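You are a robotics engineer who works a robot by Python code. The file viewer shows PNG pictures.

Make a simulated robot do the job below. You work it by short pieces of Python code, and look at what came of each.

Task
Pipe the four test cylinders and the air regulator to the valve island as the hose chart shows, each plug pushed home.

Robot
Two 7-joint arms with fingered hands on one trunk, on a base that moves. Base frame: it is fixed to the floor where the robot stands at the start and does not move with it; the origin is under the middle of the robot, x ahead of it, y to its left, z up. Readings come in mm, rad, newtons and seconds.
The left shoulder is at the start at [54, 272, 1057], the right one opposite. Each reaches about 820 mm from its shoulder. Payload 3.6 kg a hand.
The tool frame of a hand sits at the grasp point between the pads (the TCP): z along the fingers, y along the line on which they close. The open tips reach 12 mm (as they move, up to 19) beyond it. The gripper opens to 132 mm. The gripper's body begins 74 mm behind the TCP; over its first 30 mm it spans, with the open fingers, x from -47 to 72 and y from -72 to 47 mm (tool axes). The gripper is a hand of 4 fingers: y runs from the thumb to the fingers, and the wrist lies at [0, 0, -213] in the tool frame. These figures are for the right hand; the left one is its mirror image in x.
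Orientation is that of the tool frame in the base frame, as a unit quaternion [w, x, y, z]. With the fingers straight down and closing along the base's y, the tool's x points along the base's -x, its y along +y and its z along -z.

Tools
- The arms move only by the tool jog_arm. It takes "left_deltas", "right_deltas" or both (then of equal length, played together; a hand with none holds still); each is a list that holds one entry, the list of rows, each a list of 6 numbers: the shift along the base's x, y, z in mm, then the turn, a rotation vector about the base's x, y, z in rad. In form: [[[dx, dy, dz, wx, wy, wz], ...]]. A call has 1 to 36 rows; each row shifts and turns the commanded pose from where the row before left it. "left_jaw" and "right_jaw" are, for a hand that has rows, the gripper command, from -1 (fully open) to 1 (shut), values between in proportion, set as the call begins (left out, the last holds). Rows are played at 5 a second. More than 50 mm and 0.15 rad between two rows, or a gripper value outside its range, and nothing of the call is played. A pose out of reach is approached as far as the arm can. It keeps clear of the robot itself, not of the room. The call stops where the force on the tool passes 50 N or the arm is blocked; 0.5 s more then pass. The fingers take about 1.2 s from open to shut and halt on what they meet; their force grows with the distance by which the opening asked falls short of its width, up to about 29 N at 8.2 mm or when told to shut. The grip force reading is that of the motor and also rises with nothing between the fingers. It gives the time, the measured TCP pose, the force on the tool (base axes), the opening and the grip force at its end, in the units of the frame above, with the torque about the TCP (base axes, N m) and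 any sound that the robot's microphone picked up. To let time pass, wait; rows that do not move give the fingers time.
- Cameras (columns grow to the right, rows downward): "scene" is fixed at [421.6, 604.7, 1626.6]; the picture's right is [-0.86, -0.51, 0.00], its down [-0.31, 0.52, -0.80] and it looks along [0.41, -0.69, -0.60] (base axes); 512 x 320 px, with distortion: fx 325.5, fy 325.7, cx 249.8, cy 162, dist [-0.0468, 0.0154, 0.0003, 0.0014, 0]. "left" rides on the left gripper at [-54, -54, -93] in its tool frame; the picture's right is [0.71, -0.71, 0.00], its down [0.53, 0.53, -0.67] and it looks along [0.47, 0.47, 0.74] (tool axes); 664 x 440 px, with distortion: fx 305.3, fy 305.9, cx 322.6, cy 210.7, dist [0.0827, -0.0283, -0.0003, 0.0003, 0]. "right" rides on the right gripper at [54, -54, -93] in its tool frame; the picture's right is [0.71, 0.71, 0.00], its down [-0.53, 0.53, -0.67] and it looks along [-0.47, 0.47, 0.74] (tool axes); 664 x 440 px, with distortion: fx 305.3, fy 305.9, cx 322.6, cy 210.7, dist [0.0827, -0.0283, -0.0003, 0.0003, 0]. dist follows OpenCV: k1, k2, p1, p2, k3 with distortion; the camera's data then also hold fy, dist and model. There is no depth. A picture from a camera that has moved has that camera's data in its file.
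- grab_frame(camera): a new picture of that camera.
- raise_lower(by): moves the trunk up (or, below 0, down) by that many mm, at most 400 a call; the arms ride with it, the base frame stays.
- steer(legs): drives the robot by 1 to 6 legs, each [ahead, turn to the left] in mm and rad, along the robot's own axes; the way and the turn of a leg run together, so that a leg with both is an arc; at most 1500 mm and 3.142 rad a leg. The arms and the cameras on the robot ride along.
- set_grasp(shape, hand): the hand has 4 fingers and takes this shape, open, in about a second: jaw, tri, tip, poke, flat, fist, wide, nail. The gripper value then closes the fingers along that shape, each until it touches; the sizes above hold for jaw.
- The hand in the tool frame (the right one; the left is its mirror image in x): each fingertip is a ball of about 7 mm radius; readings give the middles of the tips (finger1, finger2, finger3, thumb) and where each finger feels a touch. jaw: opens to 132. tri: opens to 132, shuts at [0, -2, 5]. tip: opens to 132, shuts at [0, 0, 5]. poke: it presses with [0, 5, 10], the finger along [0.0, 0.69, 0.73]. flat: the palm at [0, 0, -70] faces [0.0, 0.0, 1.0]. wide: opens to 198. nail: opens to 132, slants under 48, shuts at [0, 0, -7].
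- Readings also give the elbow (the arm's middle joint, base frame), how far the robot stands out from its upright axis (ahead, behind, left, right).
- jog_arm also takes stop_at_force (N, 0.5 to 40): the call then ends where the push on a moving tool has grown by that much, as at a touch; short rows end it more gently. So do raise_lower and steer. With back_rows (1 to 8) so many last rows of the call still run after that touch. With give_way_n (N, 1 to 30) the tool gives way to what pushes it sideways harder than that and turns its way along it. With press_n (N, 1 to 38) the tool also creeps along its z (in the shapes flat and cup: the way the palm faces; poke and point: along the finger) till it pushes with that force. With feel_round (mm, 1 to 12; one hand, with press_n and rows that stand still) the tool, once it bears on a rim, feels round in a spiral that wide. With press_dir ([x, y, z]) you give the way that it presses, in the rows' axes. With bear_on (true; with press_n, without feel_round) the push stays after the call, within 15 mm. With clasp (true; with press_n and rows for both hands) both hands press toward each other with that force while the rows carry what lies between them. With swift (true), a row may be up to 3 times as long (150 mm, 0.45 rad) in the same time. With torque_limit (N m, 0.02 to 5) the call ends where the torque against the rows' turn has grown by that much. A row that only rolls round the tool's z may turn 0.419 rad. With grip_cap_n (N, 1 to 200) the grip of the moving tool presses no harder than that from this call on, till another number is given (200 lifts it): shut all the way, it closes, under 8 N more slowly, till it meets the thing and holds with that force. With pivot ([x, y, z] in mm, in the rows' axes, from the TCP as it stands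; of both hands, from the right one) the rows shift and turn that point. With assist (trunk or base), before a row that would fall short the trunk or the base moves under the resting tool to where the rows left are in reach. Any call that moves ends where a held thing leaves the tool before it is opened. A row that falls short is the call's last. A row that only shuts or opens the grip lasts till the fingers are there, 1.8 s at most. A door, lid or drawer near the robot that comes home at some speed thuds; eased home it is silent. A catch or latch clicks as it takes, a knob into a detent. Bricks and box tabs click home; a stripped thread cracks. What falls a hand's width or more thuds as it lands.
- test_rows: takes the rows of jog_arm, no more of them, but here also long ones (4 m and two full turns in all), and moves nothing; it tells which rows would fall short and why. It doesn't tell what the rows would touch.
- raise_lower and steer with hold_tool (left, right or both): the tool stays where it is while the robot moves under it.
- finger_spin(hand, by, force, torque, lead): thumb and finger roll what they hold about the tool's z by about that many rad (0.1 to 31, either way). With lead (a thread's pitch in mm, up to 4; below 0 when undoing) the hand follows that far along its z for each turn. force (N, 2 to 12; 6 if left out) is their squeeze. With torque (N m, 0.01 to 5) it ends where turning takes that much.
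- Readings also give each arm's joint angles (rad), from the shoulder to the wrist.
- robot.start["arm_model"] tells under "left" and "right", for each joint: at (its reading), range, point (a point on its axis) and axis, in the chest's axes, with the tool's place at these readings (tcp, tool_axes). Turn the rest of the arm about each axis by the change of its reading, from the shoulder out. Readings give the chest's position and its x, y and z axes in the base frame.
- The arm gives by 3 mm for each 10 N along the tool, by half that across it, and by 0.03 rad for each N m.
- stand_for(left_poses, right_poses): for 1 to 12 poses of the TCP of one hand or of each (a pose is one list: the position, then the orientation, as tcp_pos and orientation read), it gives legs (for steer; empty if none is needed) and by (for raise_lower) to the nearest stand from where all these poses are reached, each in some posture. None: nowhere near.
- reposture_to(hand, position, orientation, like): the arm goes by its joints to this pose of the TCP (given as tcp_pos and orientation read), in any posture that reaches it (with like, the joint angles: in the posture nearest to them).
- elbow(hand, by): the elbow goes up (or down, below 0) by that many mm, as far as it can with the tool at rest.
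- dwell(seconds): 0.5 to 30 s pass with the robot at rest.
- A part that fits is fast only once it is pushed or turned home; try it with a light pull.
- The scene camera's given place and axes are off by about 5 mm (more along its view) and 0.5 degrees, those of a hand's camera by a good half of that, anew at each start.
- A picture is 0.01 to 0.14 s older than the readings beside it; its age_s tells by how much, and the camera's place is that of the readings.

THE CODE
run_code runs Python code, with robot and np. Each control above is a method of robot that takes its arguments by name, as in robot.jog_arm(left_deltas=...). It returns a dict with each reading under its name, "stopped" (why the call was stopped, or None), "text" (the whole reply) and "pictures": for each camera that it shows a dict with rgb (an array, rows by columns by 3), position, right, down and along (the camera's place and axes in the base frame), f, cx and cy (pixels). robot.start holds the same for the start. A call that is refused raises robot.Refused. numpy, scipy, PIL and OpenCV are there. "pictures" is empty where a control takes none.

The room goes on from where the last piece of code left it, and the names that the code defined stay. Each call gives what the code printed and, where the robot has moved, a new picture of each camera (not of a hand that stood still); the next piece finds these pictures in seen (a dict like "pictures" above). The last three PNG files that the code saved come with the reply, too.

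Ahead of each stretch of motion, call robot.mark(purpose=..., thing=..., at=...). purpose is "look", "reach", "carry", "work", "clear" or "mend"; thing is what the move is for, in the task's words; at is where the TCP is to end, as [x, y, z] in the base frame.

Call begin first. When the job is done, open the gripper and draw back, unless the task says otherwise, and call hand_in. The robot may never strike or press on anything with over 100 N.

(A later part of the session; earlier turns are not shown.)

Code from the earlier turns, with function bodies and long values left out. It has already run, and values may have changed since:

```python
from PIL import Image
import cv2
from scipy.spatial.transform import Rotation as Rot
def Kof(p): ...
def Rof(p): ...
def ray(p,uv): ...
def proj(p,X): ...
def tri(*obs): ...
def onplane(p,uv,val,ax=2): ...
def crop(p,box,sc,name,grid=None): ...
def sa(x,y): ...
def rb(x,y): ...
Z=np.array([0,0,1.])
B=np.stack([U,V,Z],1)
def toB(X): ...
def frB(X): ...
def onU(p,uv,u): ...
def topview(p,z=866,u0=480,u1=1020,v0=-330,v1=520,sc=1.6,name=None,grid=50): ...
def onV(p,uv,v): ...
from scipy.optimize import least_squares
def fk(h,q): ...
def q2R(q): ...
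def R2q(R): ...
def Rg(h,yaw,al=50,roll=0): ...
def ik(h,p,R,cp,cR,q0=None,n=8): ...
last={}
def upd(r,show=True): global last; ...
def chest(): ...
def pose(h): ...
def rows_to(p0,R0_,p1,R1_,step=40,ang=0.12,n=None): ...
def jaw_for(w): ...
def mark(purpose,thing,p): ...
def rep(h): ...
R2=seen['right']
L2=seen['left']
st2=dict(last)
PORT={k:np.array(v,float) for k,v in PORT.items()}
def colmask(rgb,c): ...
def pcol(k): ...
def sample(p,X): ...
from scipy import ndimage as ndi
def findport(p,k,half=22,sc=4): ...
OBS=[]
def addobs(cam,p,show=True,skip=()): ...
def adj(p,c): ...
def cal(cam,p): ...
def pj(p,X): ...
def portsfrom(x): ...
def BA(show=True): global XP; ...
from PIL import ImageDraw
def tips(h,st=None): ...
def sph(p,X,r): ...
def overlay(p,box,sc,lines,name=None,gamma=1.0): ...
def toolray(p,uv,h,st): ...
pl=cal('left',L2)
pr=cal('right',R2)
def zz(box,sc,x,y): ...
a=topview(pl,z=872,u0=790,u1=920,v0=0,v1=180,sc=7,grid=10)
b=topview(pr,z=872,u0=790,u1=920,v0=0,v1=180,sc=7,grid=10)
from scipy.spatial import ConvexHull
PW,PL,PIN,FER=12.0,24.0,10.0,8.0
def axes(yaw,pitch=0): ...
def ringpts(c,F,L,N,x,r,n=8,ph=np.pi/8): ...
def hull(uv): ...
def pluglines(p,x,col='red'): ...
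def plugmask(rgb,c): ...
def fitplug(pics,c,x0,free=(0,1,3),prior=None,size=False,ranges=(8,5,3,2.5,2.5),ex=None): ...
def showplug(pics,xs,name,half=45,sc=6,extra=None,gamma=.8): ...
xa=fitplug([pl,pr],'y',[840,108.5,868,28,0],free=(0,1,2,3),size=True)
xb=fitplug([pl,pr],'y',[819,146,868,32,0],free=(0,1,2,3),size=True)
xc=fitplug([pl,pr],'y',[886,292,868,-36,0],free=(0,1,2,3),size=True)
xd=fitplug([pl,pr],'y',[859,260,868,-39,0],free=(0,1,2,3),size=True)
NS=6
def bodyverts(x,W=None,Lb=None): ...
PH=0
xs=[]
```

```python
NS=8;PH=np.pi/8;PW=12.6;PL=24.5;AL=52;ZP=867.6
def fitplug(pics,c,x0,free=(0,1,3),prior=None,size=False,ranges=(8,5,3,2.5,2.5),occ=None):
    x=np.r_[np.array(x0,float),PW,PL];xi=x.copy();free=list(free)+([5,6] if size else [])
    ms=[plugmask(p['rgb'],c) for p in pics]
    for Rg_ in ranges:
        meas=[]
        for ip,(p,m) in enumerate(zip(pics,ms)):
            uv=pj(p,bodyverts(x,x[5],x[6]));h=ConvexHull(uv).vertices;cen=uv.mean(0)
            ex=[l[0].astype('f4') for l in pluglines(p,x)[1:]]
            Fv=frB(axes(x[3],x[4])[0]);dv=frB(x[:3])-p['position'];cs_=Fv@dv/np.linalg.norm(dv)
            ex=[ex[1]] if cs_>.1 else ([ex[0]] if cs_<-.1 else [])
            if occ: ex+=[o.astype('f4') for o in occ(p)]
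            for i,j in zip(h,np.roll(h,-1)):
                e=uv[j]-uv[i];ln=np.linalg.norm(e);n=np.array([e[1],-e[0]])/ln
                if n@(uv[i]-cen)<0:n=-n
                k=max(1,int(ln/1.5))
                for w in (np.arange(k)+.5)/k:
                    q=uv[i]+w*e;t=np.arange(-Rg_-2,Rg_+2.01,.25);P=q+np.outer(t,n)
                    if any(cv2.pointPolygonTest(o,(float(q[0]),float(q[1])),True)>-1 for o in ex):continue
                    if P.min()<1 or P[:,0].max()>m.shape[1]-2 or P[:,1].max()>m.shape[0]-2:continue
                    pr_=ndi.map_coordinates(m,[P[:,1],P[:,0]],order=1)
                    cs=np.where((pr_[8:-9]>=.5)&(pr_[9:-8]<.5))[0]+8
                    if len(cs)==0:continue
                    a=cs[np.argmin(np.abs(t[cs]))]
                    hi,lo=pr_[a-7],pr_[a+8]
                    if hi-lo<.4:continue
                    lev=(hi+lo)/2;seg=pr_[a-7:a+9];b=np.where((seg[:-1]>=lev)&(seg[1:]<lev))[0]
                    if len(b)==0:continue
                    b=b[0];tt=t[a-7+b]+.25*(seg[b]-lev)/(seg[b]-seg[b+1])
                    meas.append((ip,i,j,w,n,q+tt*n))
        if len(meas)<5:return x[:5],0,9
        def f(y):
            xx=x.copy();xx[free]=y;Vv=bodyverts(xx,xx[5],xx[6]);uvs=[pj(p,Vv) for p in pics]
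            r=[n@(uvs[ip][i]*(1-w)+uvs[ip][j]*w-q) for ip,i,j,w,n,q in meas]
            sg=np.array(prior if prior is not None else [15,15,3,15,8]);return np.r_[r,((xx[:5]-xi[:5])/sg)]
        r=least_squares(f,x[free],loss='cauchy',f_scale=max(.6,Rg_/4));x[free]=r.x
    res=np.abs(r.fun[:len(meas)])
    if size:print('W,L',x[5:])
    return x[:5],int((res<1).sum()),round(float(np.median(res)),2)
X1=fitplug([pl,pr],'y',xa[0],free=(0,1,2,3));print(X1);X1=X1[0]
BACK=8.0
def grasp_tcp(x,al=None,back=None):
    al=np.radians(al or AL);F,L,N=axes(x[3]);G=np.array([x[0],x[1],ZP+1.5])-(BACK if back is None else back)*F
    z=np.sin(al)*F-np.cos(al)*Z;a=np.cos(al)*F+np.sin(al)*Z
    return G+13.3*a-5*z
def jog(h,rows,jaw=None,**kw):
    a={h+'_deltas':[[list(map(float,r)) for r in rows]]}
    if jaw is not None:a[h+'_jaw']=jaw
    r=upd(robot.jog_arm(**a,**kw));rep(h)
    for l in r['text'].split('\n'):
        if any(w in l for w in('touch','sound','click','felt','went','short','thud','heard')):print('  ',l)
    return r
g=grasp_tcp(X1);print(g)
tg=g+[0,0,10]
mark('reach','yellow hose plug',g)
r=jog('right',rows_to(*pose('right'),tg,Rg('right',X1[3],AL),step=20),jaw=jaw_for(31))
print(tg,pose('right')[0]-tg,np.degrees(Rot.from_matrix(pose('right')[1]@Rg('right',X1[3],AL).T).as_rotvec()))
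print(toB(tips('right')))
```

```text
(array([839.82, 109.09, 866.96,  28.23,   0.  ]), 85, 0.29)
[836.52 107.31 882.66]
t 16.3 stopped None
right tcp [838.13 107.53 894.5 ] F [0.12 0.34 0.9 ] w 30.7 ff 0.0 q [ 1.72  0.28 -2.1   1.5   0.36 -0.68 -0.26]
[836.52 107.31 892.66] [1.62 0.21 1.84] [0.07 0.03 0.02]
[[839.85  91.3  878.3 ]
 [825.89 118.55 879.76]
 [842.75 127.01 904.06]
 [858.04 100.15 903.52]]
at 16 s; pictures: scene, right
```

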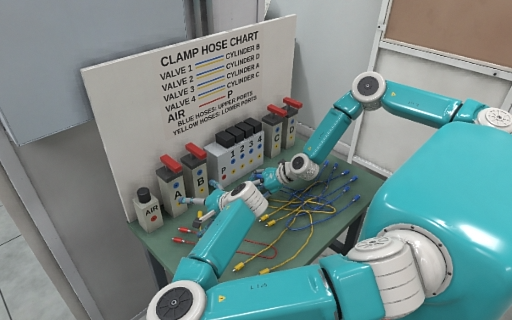

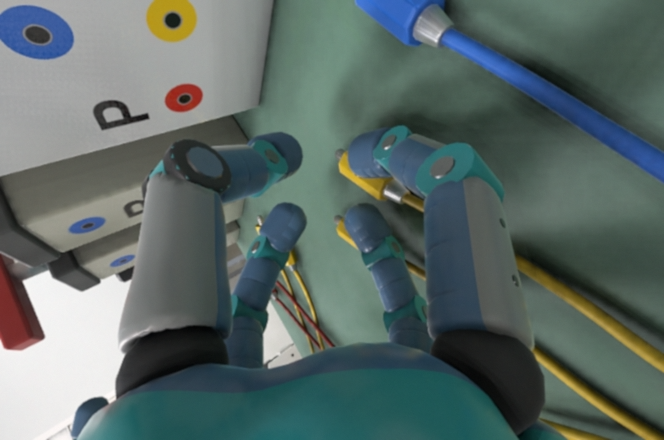

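```python
def grab(cam):
    r=robot.grab_frame(camera=cam);return r
rr_=grab('right');print(rr_['text']);rl_=grab('left')
R3=rr_['pictures']['right'];L3=rl_['pictures']['left']
print(toB(R3['position']),toB(seen['right']['position']))
pr=cal('right',R3);pl=cal('left',L3)
f=fitplug([pr],'y',X1,free=(0,1,3),ranges=(4,3,2.5));print(f)
showplug([pl,pr],[X1],'a.png',half=36,extra=lambda p:[(sph(p,X,7),'white') for X in tips('right')])
```

```text
taken
[809.87   6.46 952.2 ] [809.87   6.46 952.2 ]
(array([840.06, 112.27, 866.96,  26.91,   0.  ]), 46, 0.17)
at 16 s; pictures: a.png
```

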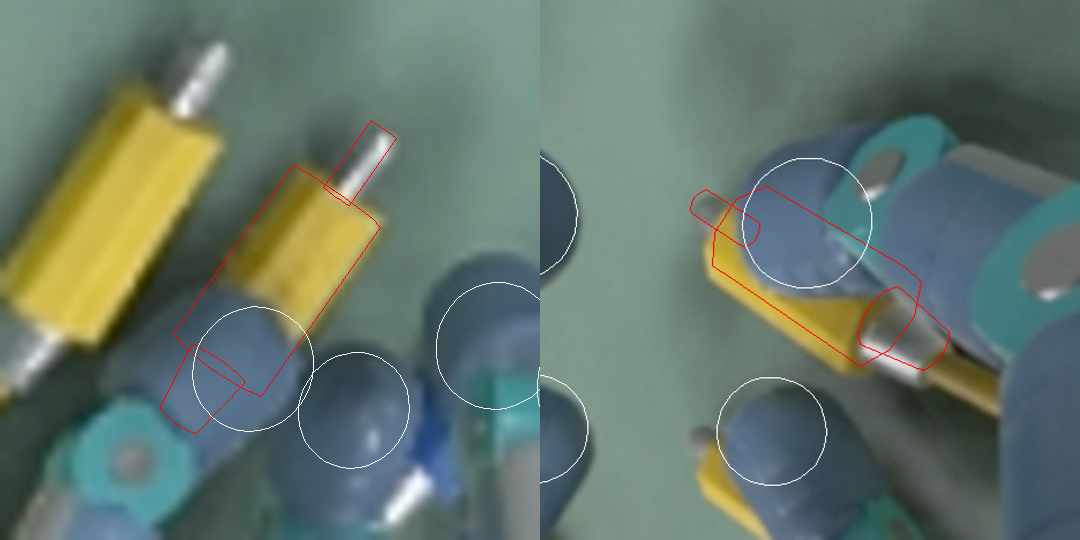

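```python
def findport(p,k,half=16,sc=4,cam=None):
    pc=cal(cam,p) if cam else p
    P=PORT[k];g=(np.arange(2*half*sc)+.5)/sc-half
    vv,zz=np.meshgrid(P[1]-g,P[2]-g)
    im=sample(pc,frB(np.stack([np.full_like(vv,P[0]),vv,zz],-1)))
    if (im.sum(-1)==0).mean()>.25:return None
    m=colmask(im,pcol(k));hi=np.percentile(m,90);lo=np.percentile(m,35)
    if hi-lo<0.08:return None
    lab,n=ndi.label(ndi.binary_fill_holes(m>(hi+lo)/2))
    if n==0:return None
    ar=ndi.sum(np.ones_like(lab),lab,range(1,n+1));j=np.argmax(ar)+1;M=lab==j
    if M[0].any() or M[-1].any() or M[:,0].any() or M[:,-1].any():return None
    v,z=vv[M].mean(),zz[M].mean();ev=np.sqrt(np.linalg.eigvalsh(np.cov(vv[M],zz[M])))*4
    if ev[0]<18 or ev[1]>22 or ev[1]/ev[0]>1.06:return None
    return pj(pc,frB((P[0],v,z))),np.array([v,z]),ev
def addobs(cam,p,show=True,skip=()):
    for k in PORT:
        if k in skip: continue
        f=findport(p,k,cam=cam)
        if f is not None:
            OBS.append((cam,p,k,f[0]))
            if show:print(cam,k,f[1]-PORT[k][1:],f[2])
addobs('right',R3)
r_=BA()
P3=[cal('left',L2),cal('right',R2),cal('right',R3)]
f=fitplug(P3,'y',X1,free=(0,1,2,3),ranges=(4,3,2.5,2));print(f)
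showplug(P3,[f[0]],'a.png',half=36,extra=lambda p:[(sph(p,X,7),'white') for X in tips('right')])
```

```text
right Ab [-0.18 -0.35] [19.46 19.6 ]
right Bb [ 0.48 -0.06] [19.75 19.99]
right P [0.13 0.13] [18.89 19.41]
XP [ 933.67   -0.    910.52  955.6   985.81  102.65   44.02  426.67  333.79  243.87 -126.3  -216.33] slope -1.2951314134012002
sd [0.76 0.   1.62 1.62 1.6  1.61 0.09 1.79 1.69 1.65 1.68 1.72]
scene [ 0.05  0.02 -0.12] [ 0.84 -0.08 -6.16] sd [0.16 0.16 0.14] [3.24 3.17 2.61]
left [0.02 0.14 0.06] [ 0.15 -1.68  6.2 ] sd [0.12 0.13 0.12] [1.26 1.92 1.15]
right [ 0.3  -0.02 -0.11] [ 0.1   0.69 -3.8 ] sd [0.08 0.06 0.11] [0.97 0.95 2.06]
rms px 0.07542787331969877 max 0.28835865074565437
[[ 0.    0.   -0.    0.   -0.   -0.  ]
 [-0.1  -0.25 -0.08 -0.05  0.01 -0.07]
 [ 0.18  0.27  0.01  0.07 -0.03  0.08]
 [ 0.49  0.34 -0.29 -0.1   0.1   0.02]
 [ 0.02  0.13  0.06  0.01 -0.05  0.05]
 [-0.32 -0.39  0.24  0.08 -0.04 -0.07]]
(array([840.32, 108.88, 867.11,  28.44,   0.  ]), 85, 0.32)
at 16 s; pictures: a.png
```

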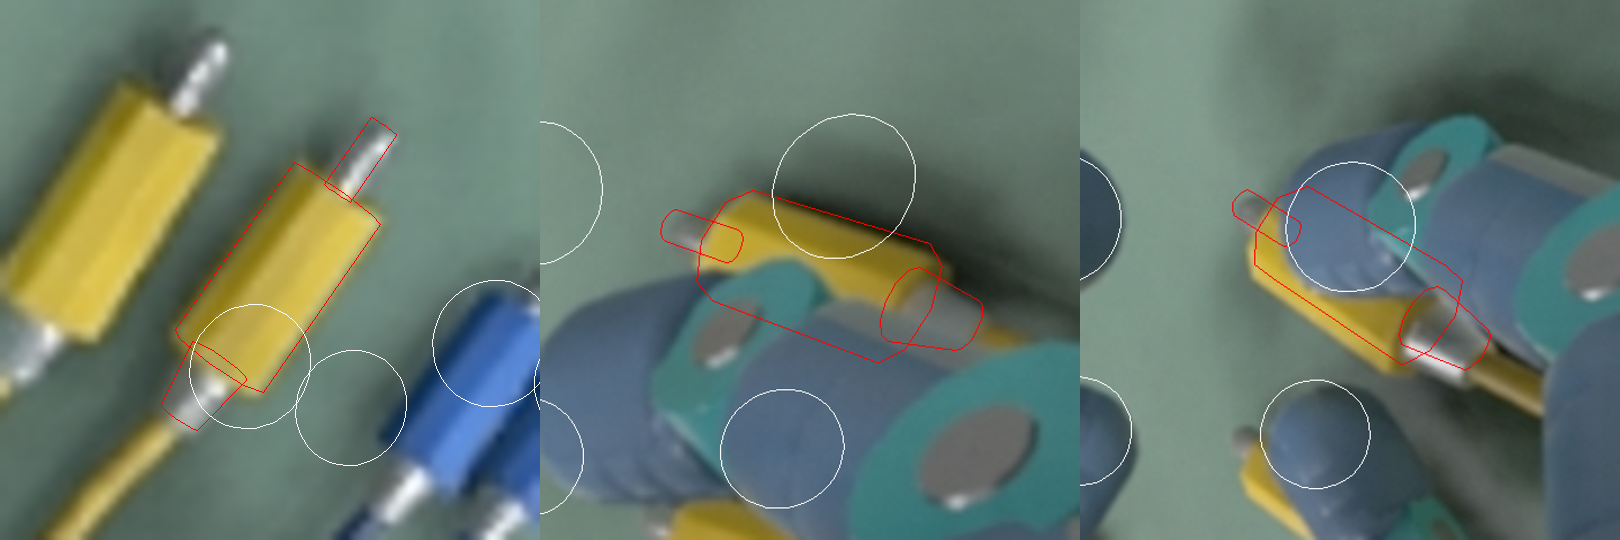

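```python
f=fitplug(P3,'y',[840.5,110,868.5,28,0],free=(0,1,2,3),ranges=(3,2.5,2,2),size=True);print(f)
fb=fitplug([P3[0],P3[2]],'b',[866,56,868.5,16,0],free=(0,1,2,3),ranges=(8,5,3,2));print(fb)
showplug(P3,[f[0]],'a.png',half=30)
showplug([P3[0],P3[2]],[fb[0]],'b.png',half=30)
```

```text
W,L [14.28 24.39]
(array([839.51, 109.3 , 867.66,  27.84,   0.  ]), 128, 0.38)
(array([866.59,  52.44, 868.65,  10.39,   0.  ]), 66, 0.21)
at 16 s; pictures: a.png, b.png
```

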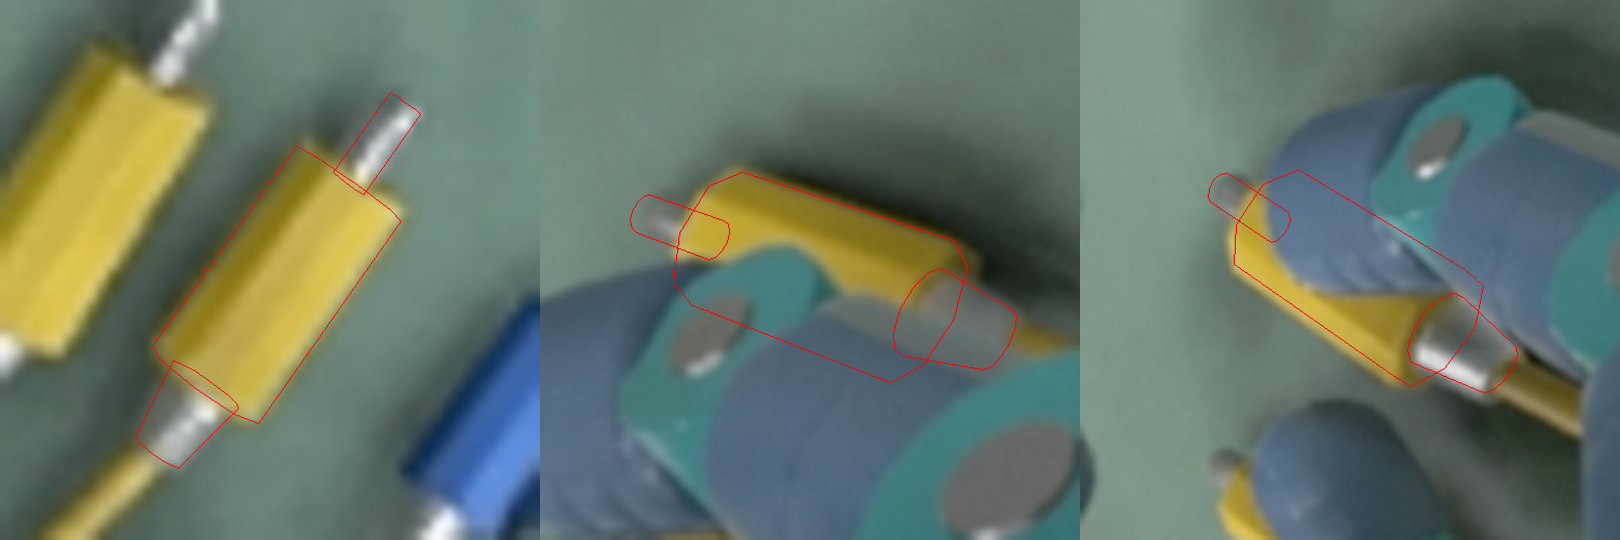

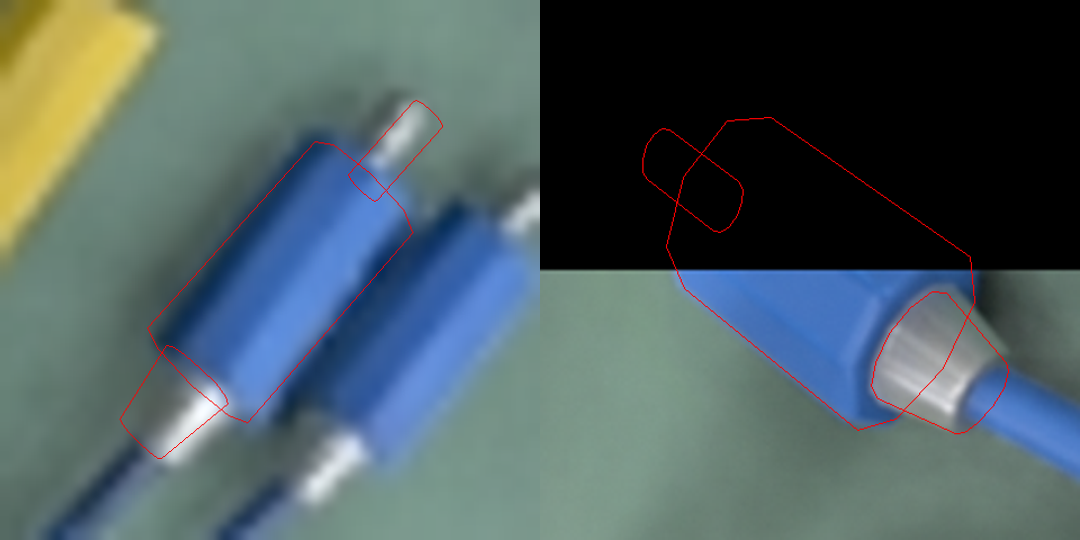

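```python
PW=13.0;ZP=868.0
X1=np.array([839.6,109.5,868,28,0])
g=grasp_tcp(X1);p0,R0_=pose('right');d=g+[0,0,-2]-p0;print(d)
rows=[np.r_[frB([d[0],d[1],-4]),0,0,0]]+[np.r_[0,0,(d[2]+4)/4,0,0,0]]*4
r=jog('right',rows,stop_at_force=3.5)
print(r['text']);print(g,toB(tips('right')))
```

```text
[ -1.85   0.21 -13.44]
t 18.1 stopped stopped in row 5 (right hand): the force on the tool changed by as much as was asked; the commanded pose now lies on the row's line, as far along as the tool got
right tcp [837.72 109.07 882.5 ] F [0.04 0.63 2.8 ] w 30.8 ff 0.0 q [ 1.69  0.27 -2.1   1.48  0.34 -0.68 -0.26]
   right_touch: [[39.6, 3.4, -2.8], [4.1, 25.6, 8.7], -, -]
time_s: 18.1
left_tcp_pos: [849.0, 115.5, 990.8]
left_orientation: [-0.111, 0.785, -0.452, 0.408]
left_wrist_force: [0.4, 0.2, -0.3]
left_torque: [-0.03, 0.0, 0.02]
left_grip_width: 132.0
left_finger_force: 0.0
left_shape: jaw
left_fingertips: [[-73.5, -0.1, 5.2], [-0.3, 72.3, 4.6], [73.0, -0.6, 4.9], [-0.2, -73.0, 5.3]]
left_joint angles: [0.892, 1.11, -0.984, 2.206, 0.48, -1.319, -1.026]
left_elbow: [636.9, 442.7, 1131.8]
right_tcp_pos: [837.6, -110.0, 882.5]
right_orientation: [0.422, -0.438, 0.785, -0.119]
right_wrist_force: [0.2, 0.6, 2.8]
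right_torque: [0.0, 0.04, -0.02]
right_grip_width: 30.8
right_finger_force: 0.0
right_shape: jaw
right_fingertips: [[20.8, 0.1, 3.7], [-0.2, 20.9, 4.9], [-21.7, -0.5, 4.6], [0.1, -22.4, 5.5]]
right_touch: [[39.6, 3.4, -2.8], [4.1, 25.6, 8.7], -, -]
right_joint angles: [1.689, 0.272, -2.103, 1.484, 0.339, -0.681, -0.255]
right_elbow: [564.1, -321.6, 1222.6]
right joints allow a turn about the tool's z of: [4.363, -0.873]
trunk travel left (down, up): [-469.0, 207.0]
robot x, y, heading: [280.5, -0.7, -0.254]
stands out: [592.0, 261.0, 586.0, 346.0]
chest position: [285.5, -4.0, 1192.1]
chest axes: [[0.9666, -0.2557, -0.0168], [0.2557, 0.9667, -0.0001], [0.0162, -0.0042, 0.9999]]
stopped in row 5 (right hand): the force on the tool changed by as much as was asked; the commanded pose now lies on the row's line, as far along as the tool got
[836.29 107.74 883.06] [[839.2   93.27 868.56]
 [826.11 119.79 867.97]
 [842.34 128.56 892.06]
 [857.63 101.7  891.52]]
at 18 s; pictures: scene, right
```

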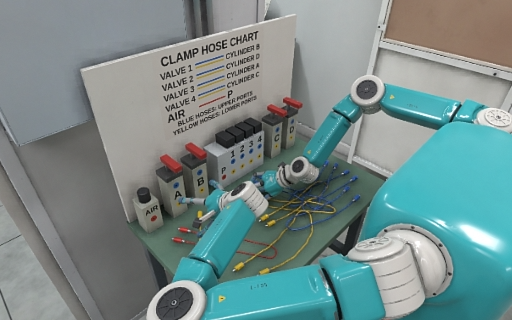

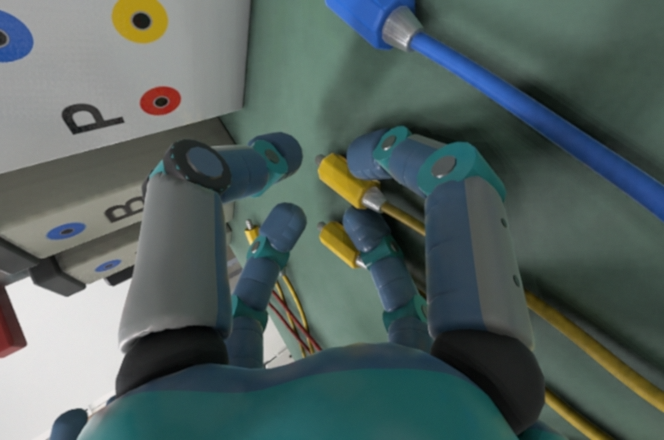

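```python
R4=seen['right'];L4=grab('left')['pictures']['left']
f=fitplug([cal('right',R4),cal('left',L2)],'y',X1,free=(0,1,2,3),ranges=(3,2.5,2));print(f)
def relgrip(h,x):
    F,L,N=axes(x[3],x[4]);T=toB(tips(h))-x[:3];print('tips rel plug (along,left,up)\n',T@np.stack([F,L,N],1))
relgrip('right',f[0])
showplug([cal('right',R4),cal('left',L4)],[f[0]],'a.png',half=30,extra=lambda p:[(sph(p,X,7),'white') for X in tips('right')])
```

```text
(array([839.3 , 109.52, 867.48,  25.79,   0.  ]), 102, 0.24)
tips rel plug (along,left,up)
 [[ -7.17 -14.59   1.08]
 [ -7.41  14.99   0.49]
 [ 11.01  15.82  24.58]
 [ 13.09 -15.02  24.04]]
at 18 s; pictures: a.png
```

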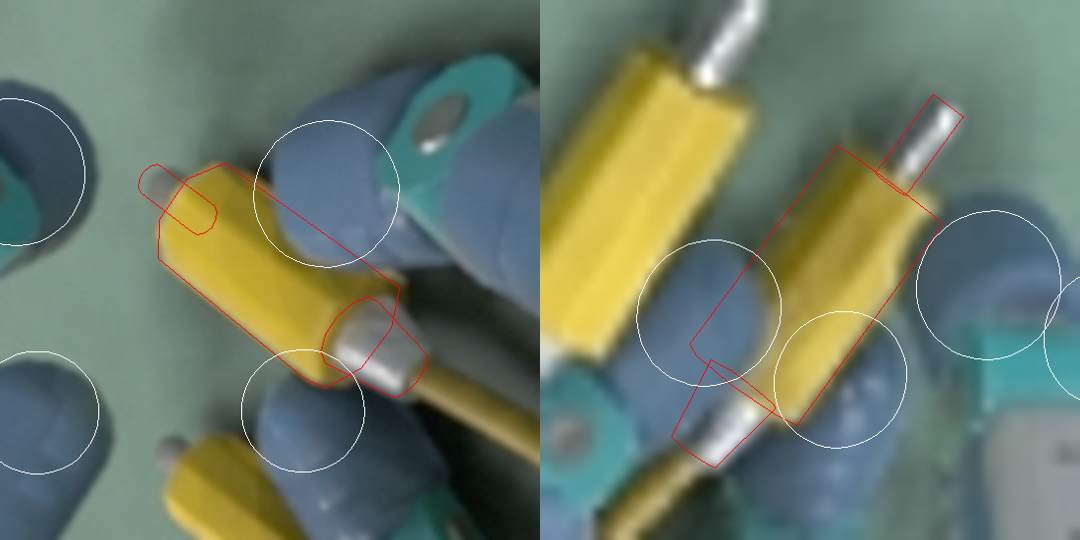

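```python
F,L,N=axes(28)
r=jog('right',[np.r_[frB(-2*F),0,0,0]])
r=jog('right',[np.zeros(6)]*2,jaw=1)
print(last['right_fingertips']);relgrip('right',f[0])
R5=r['pictures']['right'];L5=grab('left')['pictures']['left']
showplug([cal('right',R5),cal('left',L5)],[f[0]],'a.png',half=30,extra=lambda p:[(sph(p,X,7),'white') for X in tips('right')])
```

```text
t 18.8 stopped None
right tcp [835.67 107.08 883.1 ] F [0.82 0.42 3.4 ] w 30.6 ff 0.0 q [ 1.69  0.28 -2.1   1.49  0.34 -0.69 -0.25]
   right_touch: [[27.1, 4.6, 8.3], [4.0, 27.1, 9.3], -, -]
t 20.8 stopped None
right tcp [834.13 107.81 882.3 ] F [ 0.51  0.03 -0.2 ] w 7.9 ff 29.5 q [ 1.69  0.27 -2.1   1.49  0.34 -0.69 -0.25]
   right_touch: [[12.6, 2.6, 4.5], [2.9, 12.1, 5.0], -, -]
[[13.7, -0.3, 3.9], [1.2, 14.2, 2.8], [-5.2, 0.6, 4.9], [0.1, -3.1, 3.1]]
tips rel plug (along,left,up)
 [[ -7.74  -9.29   4.94]
 [-10.3    9.71   4.53]
 [  0.27   5.06  14.37]
 [ -1.57  -1.39  14.58]]
Traceback (most recent call last):
  File "code22", line 6, in <module>
    R5=r['pictures']['right'];L5=grab('left')['pictures']['left']
       ~~~~~~~~~~~~~^^^^^^^^^
KeyError: 'right'
at 21 s; pictures: scene, right
```

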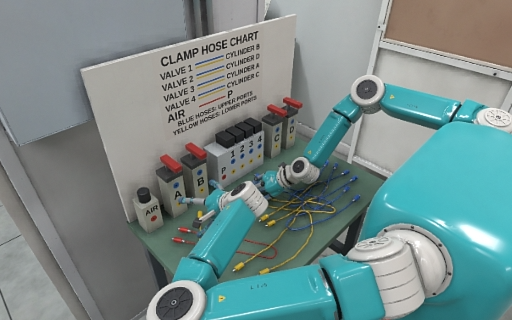

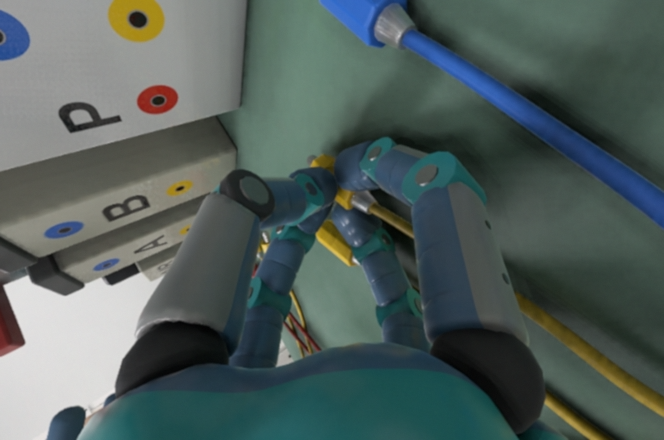

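```python
R5=seen['right'];L5=grab('left')['pictures']['left']
showplug([cal('right',R5),cal('left',L5)],[f[0]],'a.png',half=30,extra=lambda p:[(sph(p,X,7),'white') for X in tips('right')])
showplug([cal('right',R5),cal('left',L5)],[f[0]+[0,0,0,0,0]],'c.png',half=30)
im=Image.new('RGB',(1440,720));im.paste(overlay(R5,(295,130,385,220),8,[],gamma=.7),(0,0));c=pj(cal('left',L5),frB(f[0][:3])).astype(int);im.paste(overlay(L5,(c[0]-30,c[1]-30,c[0]+30,c[1]+30),12,[],gamma=.7),(720,0));im.save('b.png')
```

```text
at 21 s; pictures: a.png, c.png, b.png
```

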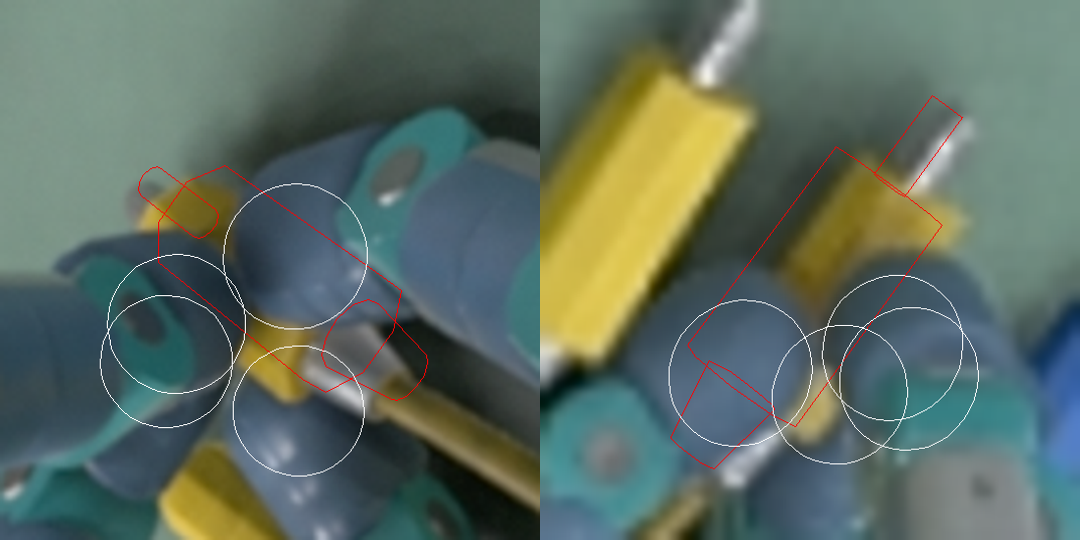

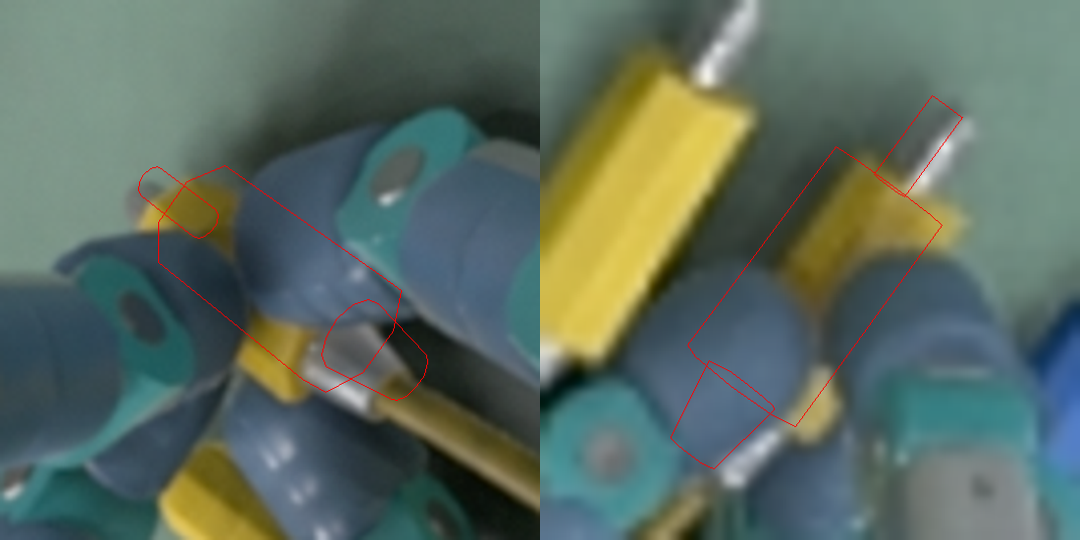

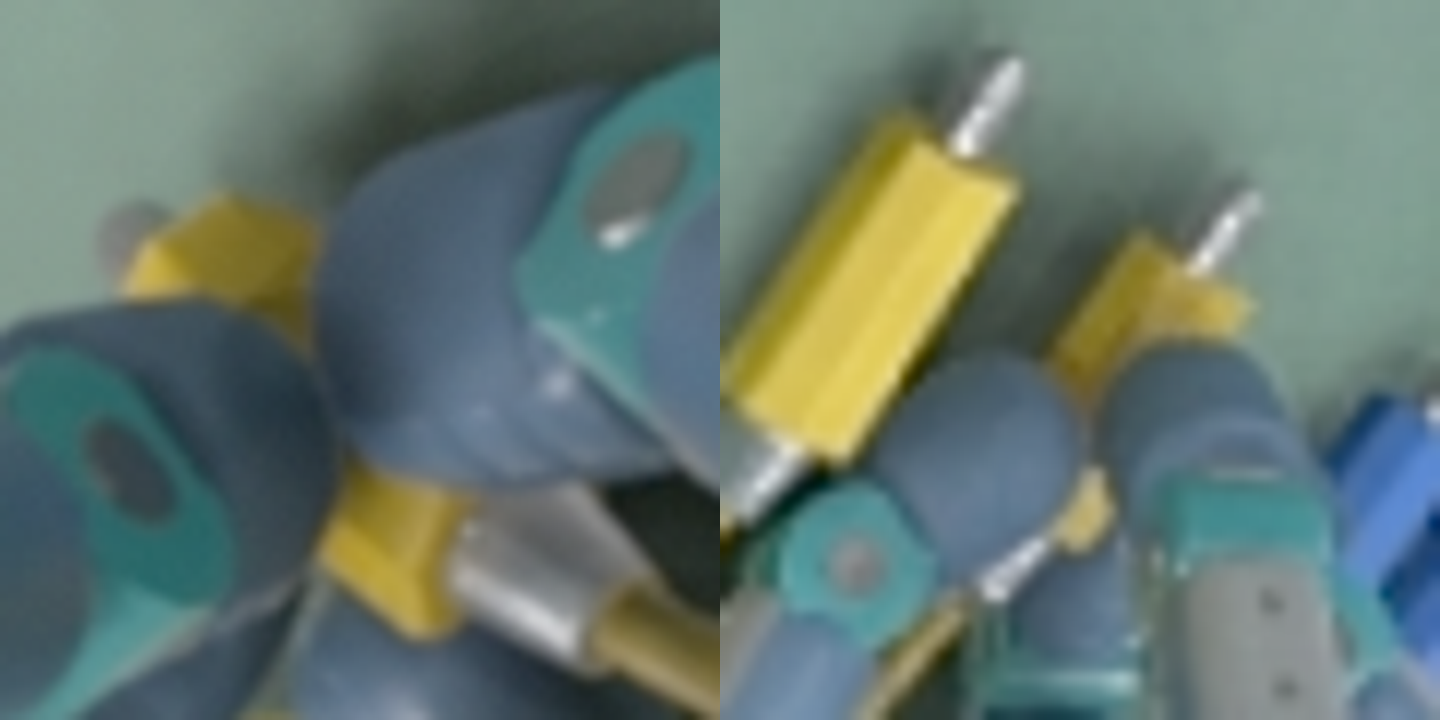

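```python
mark('carry','yellow hose plug',(905,-126,922))
r=jog('right',[np.r_[0,0,8,0,0,0],np.r_[frB([0,-2,15]),0,0,0],np.r_[frB([0,-8,17]),0,0,0]])
print(last['right_fingertips'])
R6=grab('right')['pictures']['right'];L6=grab('left')['pictures']['left']
x0=f[0]+[0.5,-11,42.5,2,0]
def fingocc(h,st=None):
    T=tips(h,st);return lambda p:[sph(p,X,9.5) for X in T]
f6=fitplug([cal('right',R6),cal('left',L6)],'y',x0,free=(0,1,2,3,4),ranges=(6,4,3,2),occ=fingocc('right'));print(f6)
relgrip('right',f6[0])
showplug([cal('right',R6),cal('left',L6)],[f6[0]],'a.png',half=30)
```

```text
t 21.9 stopped None
right tcp [834.06  97.96 921.7 ] F [ 0.02  0.32 -0.2 ] w 7.8 ff 29.3 q [ 1.78  0.35 -2.09  1.6   0.39 -0.69 -0.27]
   right_touch: [[12.0, 3.2, 5.3], [3.1, 12.5, 4.8], -, -]
[[13.7, -0.3, 3.9], [1.2, 14.2, 2.8], [-5.2, 0.6, 4.9], [0.1, -3.1, 3.1]]
(array([839.16,  98.44, 911.48,  34.01,   0.02]), 28, 0.2)
tips rel plug (along,left,up)
 [[-8.23 -7.11  0.34]
 [-8.05 12.06 -0.07]
 [ 1.75  5.95  9.77]
 [-0.99 -0.17  9.98]]
at 22 s; pictures: scene, right, a.png
```

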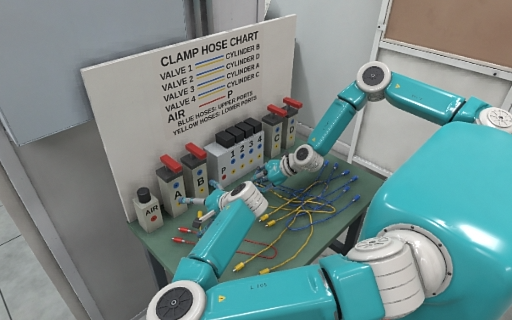

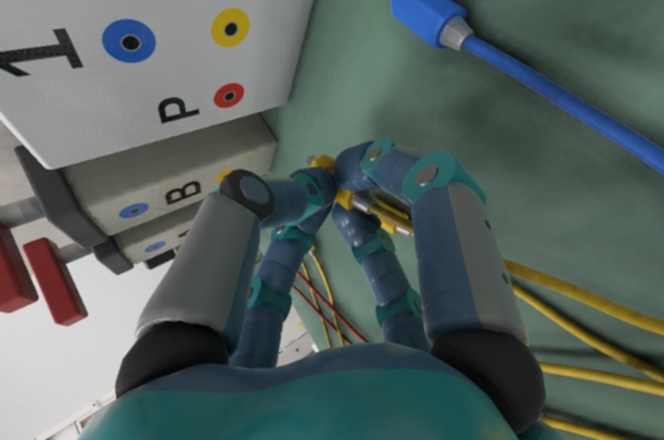

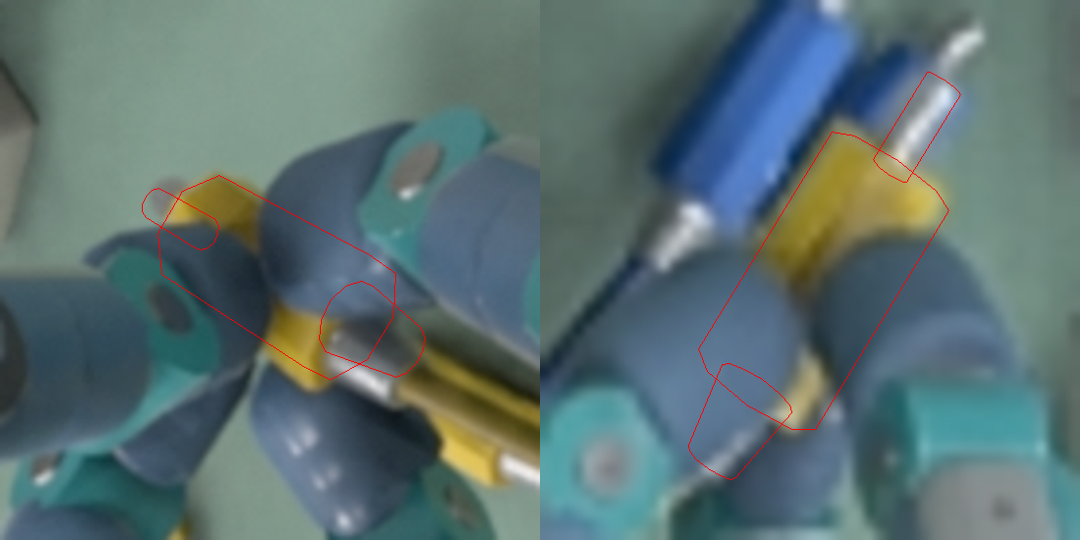

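```python
def gridcrop(p,box,sc,gamma=.7,lines=(),g=10):
    im=overlay(p,box,sc,list(lines),gamma=gamma);d=ImageDraw.Draw(im)
    for x in range((box[0]//g+1)*g,box[2],g):
        X=(x-box[0]+.5)*sc;d.line([(X,0),(X,8)],fill='magenta');d.text((X+2,8),str(x),fill='magenta')
    for y in range((box[1]//g+1)*g,box[3],g):
        Y=(y-box[1]+.5)*sc;d.line([(0,Y),(8,Y)],fill='magenta');d.text((10,Y-4),str(y),fill='magenta')
    return im
def hcat(ims,name):
    im=Image.new('RGB',(sum(i.width for i in ims),max(i.height for i in ims)));x=0
    for i in ims:im.paste(i,(x,0));x+=i.width
    im.save(name)
c=pj(cal('left',L6),frB(f6[0][:3])).astype(int);print(c)
hcat([gridcrop(R6,(295,135,385,225),8),gridcrop(L6,(c[0]-30,c[1]-30,c[0]+30,c[1]+30),12)],'a.png')
```

```text
[294 313]
at 22 s; pictures: a.png
```

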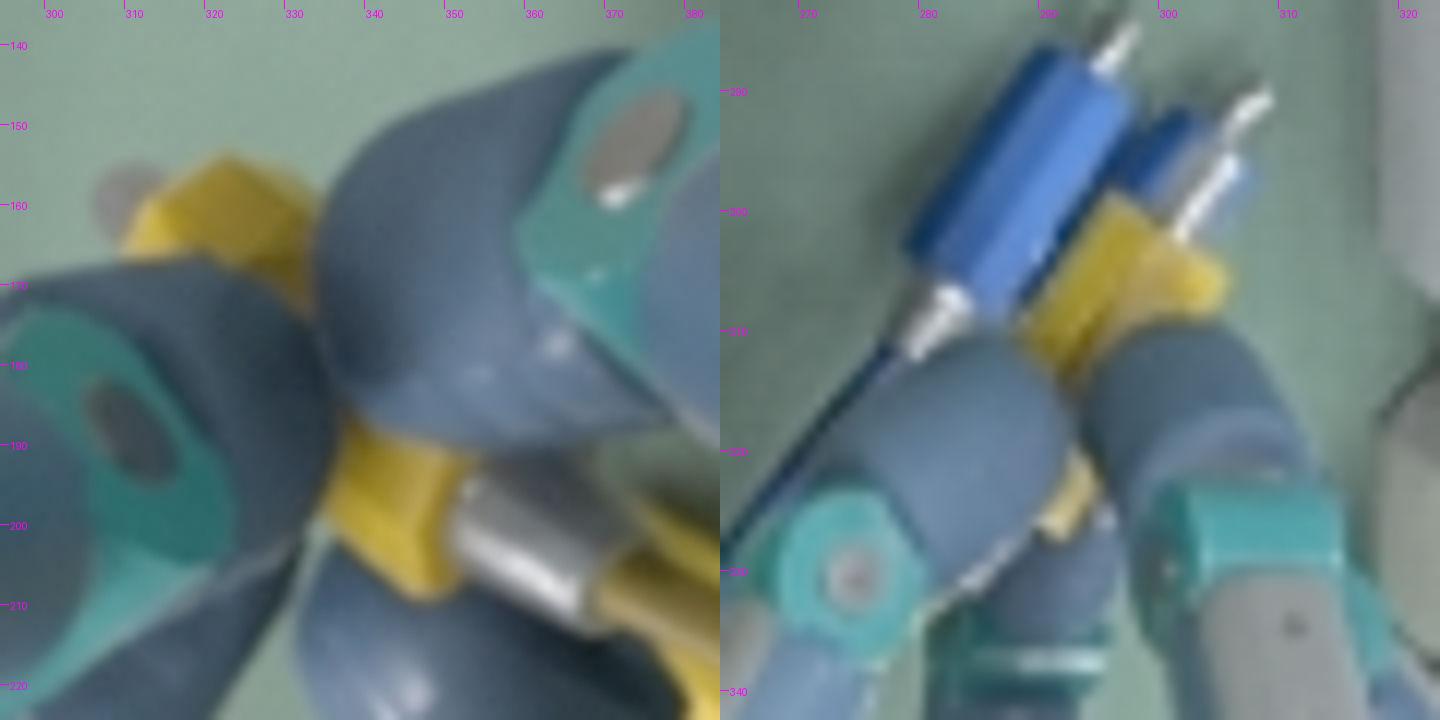

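```python
XB,XF,XT=PL/2+PIN-2.2,-PL/2-FER,PL/2+PIN   # ball centre of pin, collar end, tip end
def lat_dir(h): return np.array([-1,1,0])/2**.5 if h=='right' else np.array([-1,-1,0])/2**.5   # plug's left in tool frame
def a_dir(h): return np.array([-1,-1,0])/2**.5 if h=='right' else np.array([1,-1,0])/2**.5
def fitpts(h,picks,x0,st=None,latsig=.5,extra=None):
    st=st or last
    T=toB(tips(h,st));mid=(T[0]+T[1])/2;Lh=B.T@q2R(st[h+'_orientation'])@lat_dir(h);tcp=toB(st[h+'_tcp_pos'])
    def f(x):
        F,L,N=axes(x[3],x[4]);r=[]
        for p,a,uv,sg in picks:r+=list((pj(p,frB(x[:3]+a*F))-uv)/sg)
        G=x[:3]+F*((mid-x[:3])@F);r.append(((G-(mid+tcp)/2)@Lh)/latsig)
        r+=list((x[3:]-np.array(x0[3:]))/6)
        return np.array(r)
    r=least_squares(f,np.array(x0,float));return r.x,r.fun
pr=cal('right',R6);pl=cal('left',L6)
own=[(pr,XB,(311.4,160),.5),(pr,XF,(372,208),.8)];ob=[(pl,XT,(305.8,295.4),.7),(pl,PL/2,(301.2,301.8),.7),(pl,XF,(283.1,331.3),1.5)]
x6,res=fitpts('right',own,x0);print(x6,res);relgrip('right',x6)
x6b,res=fitpts('right',own+ob,x0);print(x6b,res);relgrip('right',x6b)
x6c,res=fitpts('right',own+ob,x0,latsig=9);print(x6c,res);relgrip('right',x6c)
showplug([pr,pl],[x6,x6b],'a.png',half=30)
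```

```text
[838.15  99.47 910.75  25.15   0.14] [ 0.02  0.03 -0.02 -0.03 -0.03 -0.44  0.02]
tips rel plug (along,left,up)
 [[-6.57 -9.65  1.09]
 [-9.34  9.32  0.68]
 [ 1.31  4.78 10.5 ]
 [-0.46 -1.68 10.71]]
[838.32  99.69 910.64  25.33  -0.05] [-0.02 -0.03 -0.52 -0.37  0.11 -0.4  -1.1   1.7  -0.7  -1.14  0.18 -0.41 -0.01]
tips rel plug (along,left,up)
 [[-6.85 -9.76  1.17]
 [-9.56  9.22  0.75]
 [ 1.04  4.65 10.61]
 [-0.75 -1.81 10.82]]
[838.33  99.79 910.59  25.21   0.03] [-0.05 -0.01 -0.49 -0.27  0.11 -0.48 -1.12  1.61 -0.75 -1.21  0.02 -0.43  0.  ]
tips rel plug (along,left,up)
 [[-6.88 -9.86  1.23]
 [-9.62  9.12  0.82]
 [ 1.    4.57 10.66]
 [-0.78 -1.9  10.87]]
at 22 s; pictures: a.png
```

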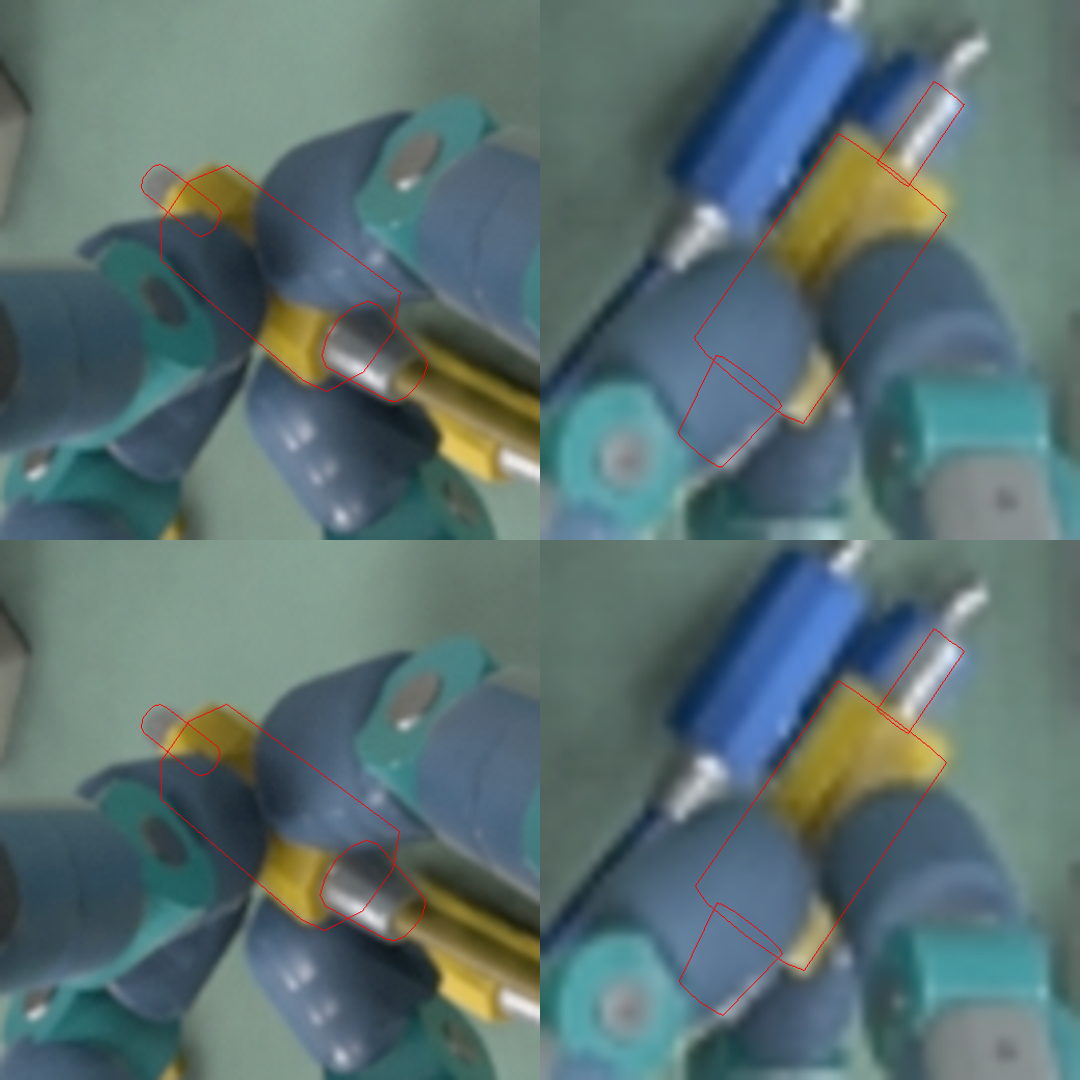

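```python
HELD={}
def sethold(h,x,st=None):
    st=st or last
    p,R=toB(st[h+'_tcp_pos']),B.T@q2R(st[h+'_orientation']);F,L,N=axes(x[3],x[4])
    HELD[h]=(R.T@(x[:3]+XT*F-p),R.T@F);print('held tip',HELD[h][0],'axis',HELD[h][1])
def tipnow(h):
    p,R=pose(h);return p+R@HELD[h][0],R@HELD[h][1]
def xnow(h):
    t,F=tipnow(h);return np.r_[t-XT*F,np.degrees(np.arctan2(F[1],F[0])),np.degrees(np.arcsin(F[2]))]
def port_pose(h,k,gap,roll=0):
    R=Rg(h,0,AL,roll);F=R@HELD[h][1];ax=np.cross(F,[1,0,0]);R=Rot.from_rotvec(ax/np.linalg.norm(ax)*np.arccos(np.clip(F[0],-1,1))).as_matrix()@R
    return PORT[k]-[gap,0,0]-R@HELD[h][0],R
from scipy.interpolate import CubicSpline,PchipInterpolator
from scipy.spatial.transform import Slerp
def path_rows(h,way,R1_,step=35,ang=.11,rot=(0,1),ease=True):
    "smooth path from the present pose through way points; turn spread over the share rot of the way"
    p0,R0_=pose(h);W=np.array([p0]+[np.array(w,float) for w in way]);sl=np.r_[0,np.cumsum(np.linalg.norm(np.diff(W,axis=0),axis=1))];Ln=sl[-1]
    cs=PchipInterpolator(sl/Ln,W);rv=Rot.from_matrix(R1_@R0_.T).as_rotvec()
    for n in range(1,60):
        t=np.linspace(0,1,n+1)
        if ease and n>2:t=0.45*t+0.55*(3*t*t-2*t**3)
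        P=cs(t);a=np.clip((t-rot[0])/(rot[1]-rot[0]),0,1);dP=np.diff(P,axis=0);da=np.diff(a)
        if np.linalg.norm(dP,axis=1).max()<=step and da.max()*np.linalg.norm(rv)<=ang:break
    return [np.r_[frB(d),frB(rv)*x] for d,x in zip(dP,da)]
def chk(h,rows):
    t=robot.test_rows(**{h+'_deltas':[[list(map(float,r)) for r in rows]]})['text'];ok='every row is in reach' in t
    if not ok:print(t)
    return ok
x6b[3]+=.5
sethold('right',x6b)
tp,tR=port_pose('right','Cy',7);print(tp)
rows=path_rows('right',[(850,0,932),(tp[0]-18,tp[1]+8,tp[2]+3),tp],tR,step=40,rot=(0,.85));print(len(rows))
assert chk('right',rows)
mark('carry','yellow hose plug to cylinder C',tp)
r=jog('right',rows);print(tipnow('right'),PORT['Cy'])
R7=grab('right')['pictures']['right']
def portlines(p,k,col='lime'):
    t=np.linspace(0,2*np.pi,40);return [(pj(p,frB(PORT[k]+r*np.stack([0*t,np.cos(t),np.sin(t)],1))),col) for r in(10,3.2)]
p=cal('right',R7);gridcrop(p,(265,105,395,225),8,lines=portlines(p,'Cy')+pluglines(p,xnow('right'))).save('a.png')
```

```text
held tip [-4.48 -6.52 27.95] axis [-0.4  -0.46  0.79]
[ 900.11 -125.99  921.58]
9
t 24.2 stopped None
right tcp [ 899.66 -126.83  922.4 ] F [ 0.24 -0.14 -0.1 ] w 7.8 ff 28.6 q [ 1.72  0.7  -2.2   1.65  0.42 -0.76 -0.18]
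   right_touch: [[12.0, 3.4, 5.2], [3.0, 12.0, 5.0], -, -]
(array([ 926.5 , -127.27,  911.3 ]), array([ 1.  , -0.01, -0.  ])) [ 933.97 -126.3   910.52]
at 24 s; pictures: scene, right, a.png
```

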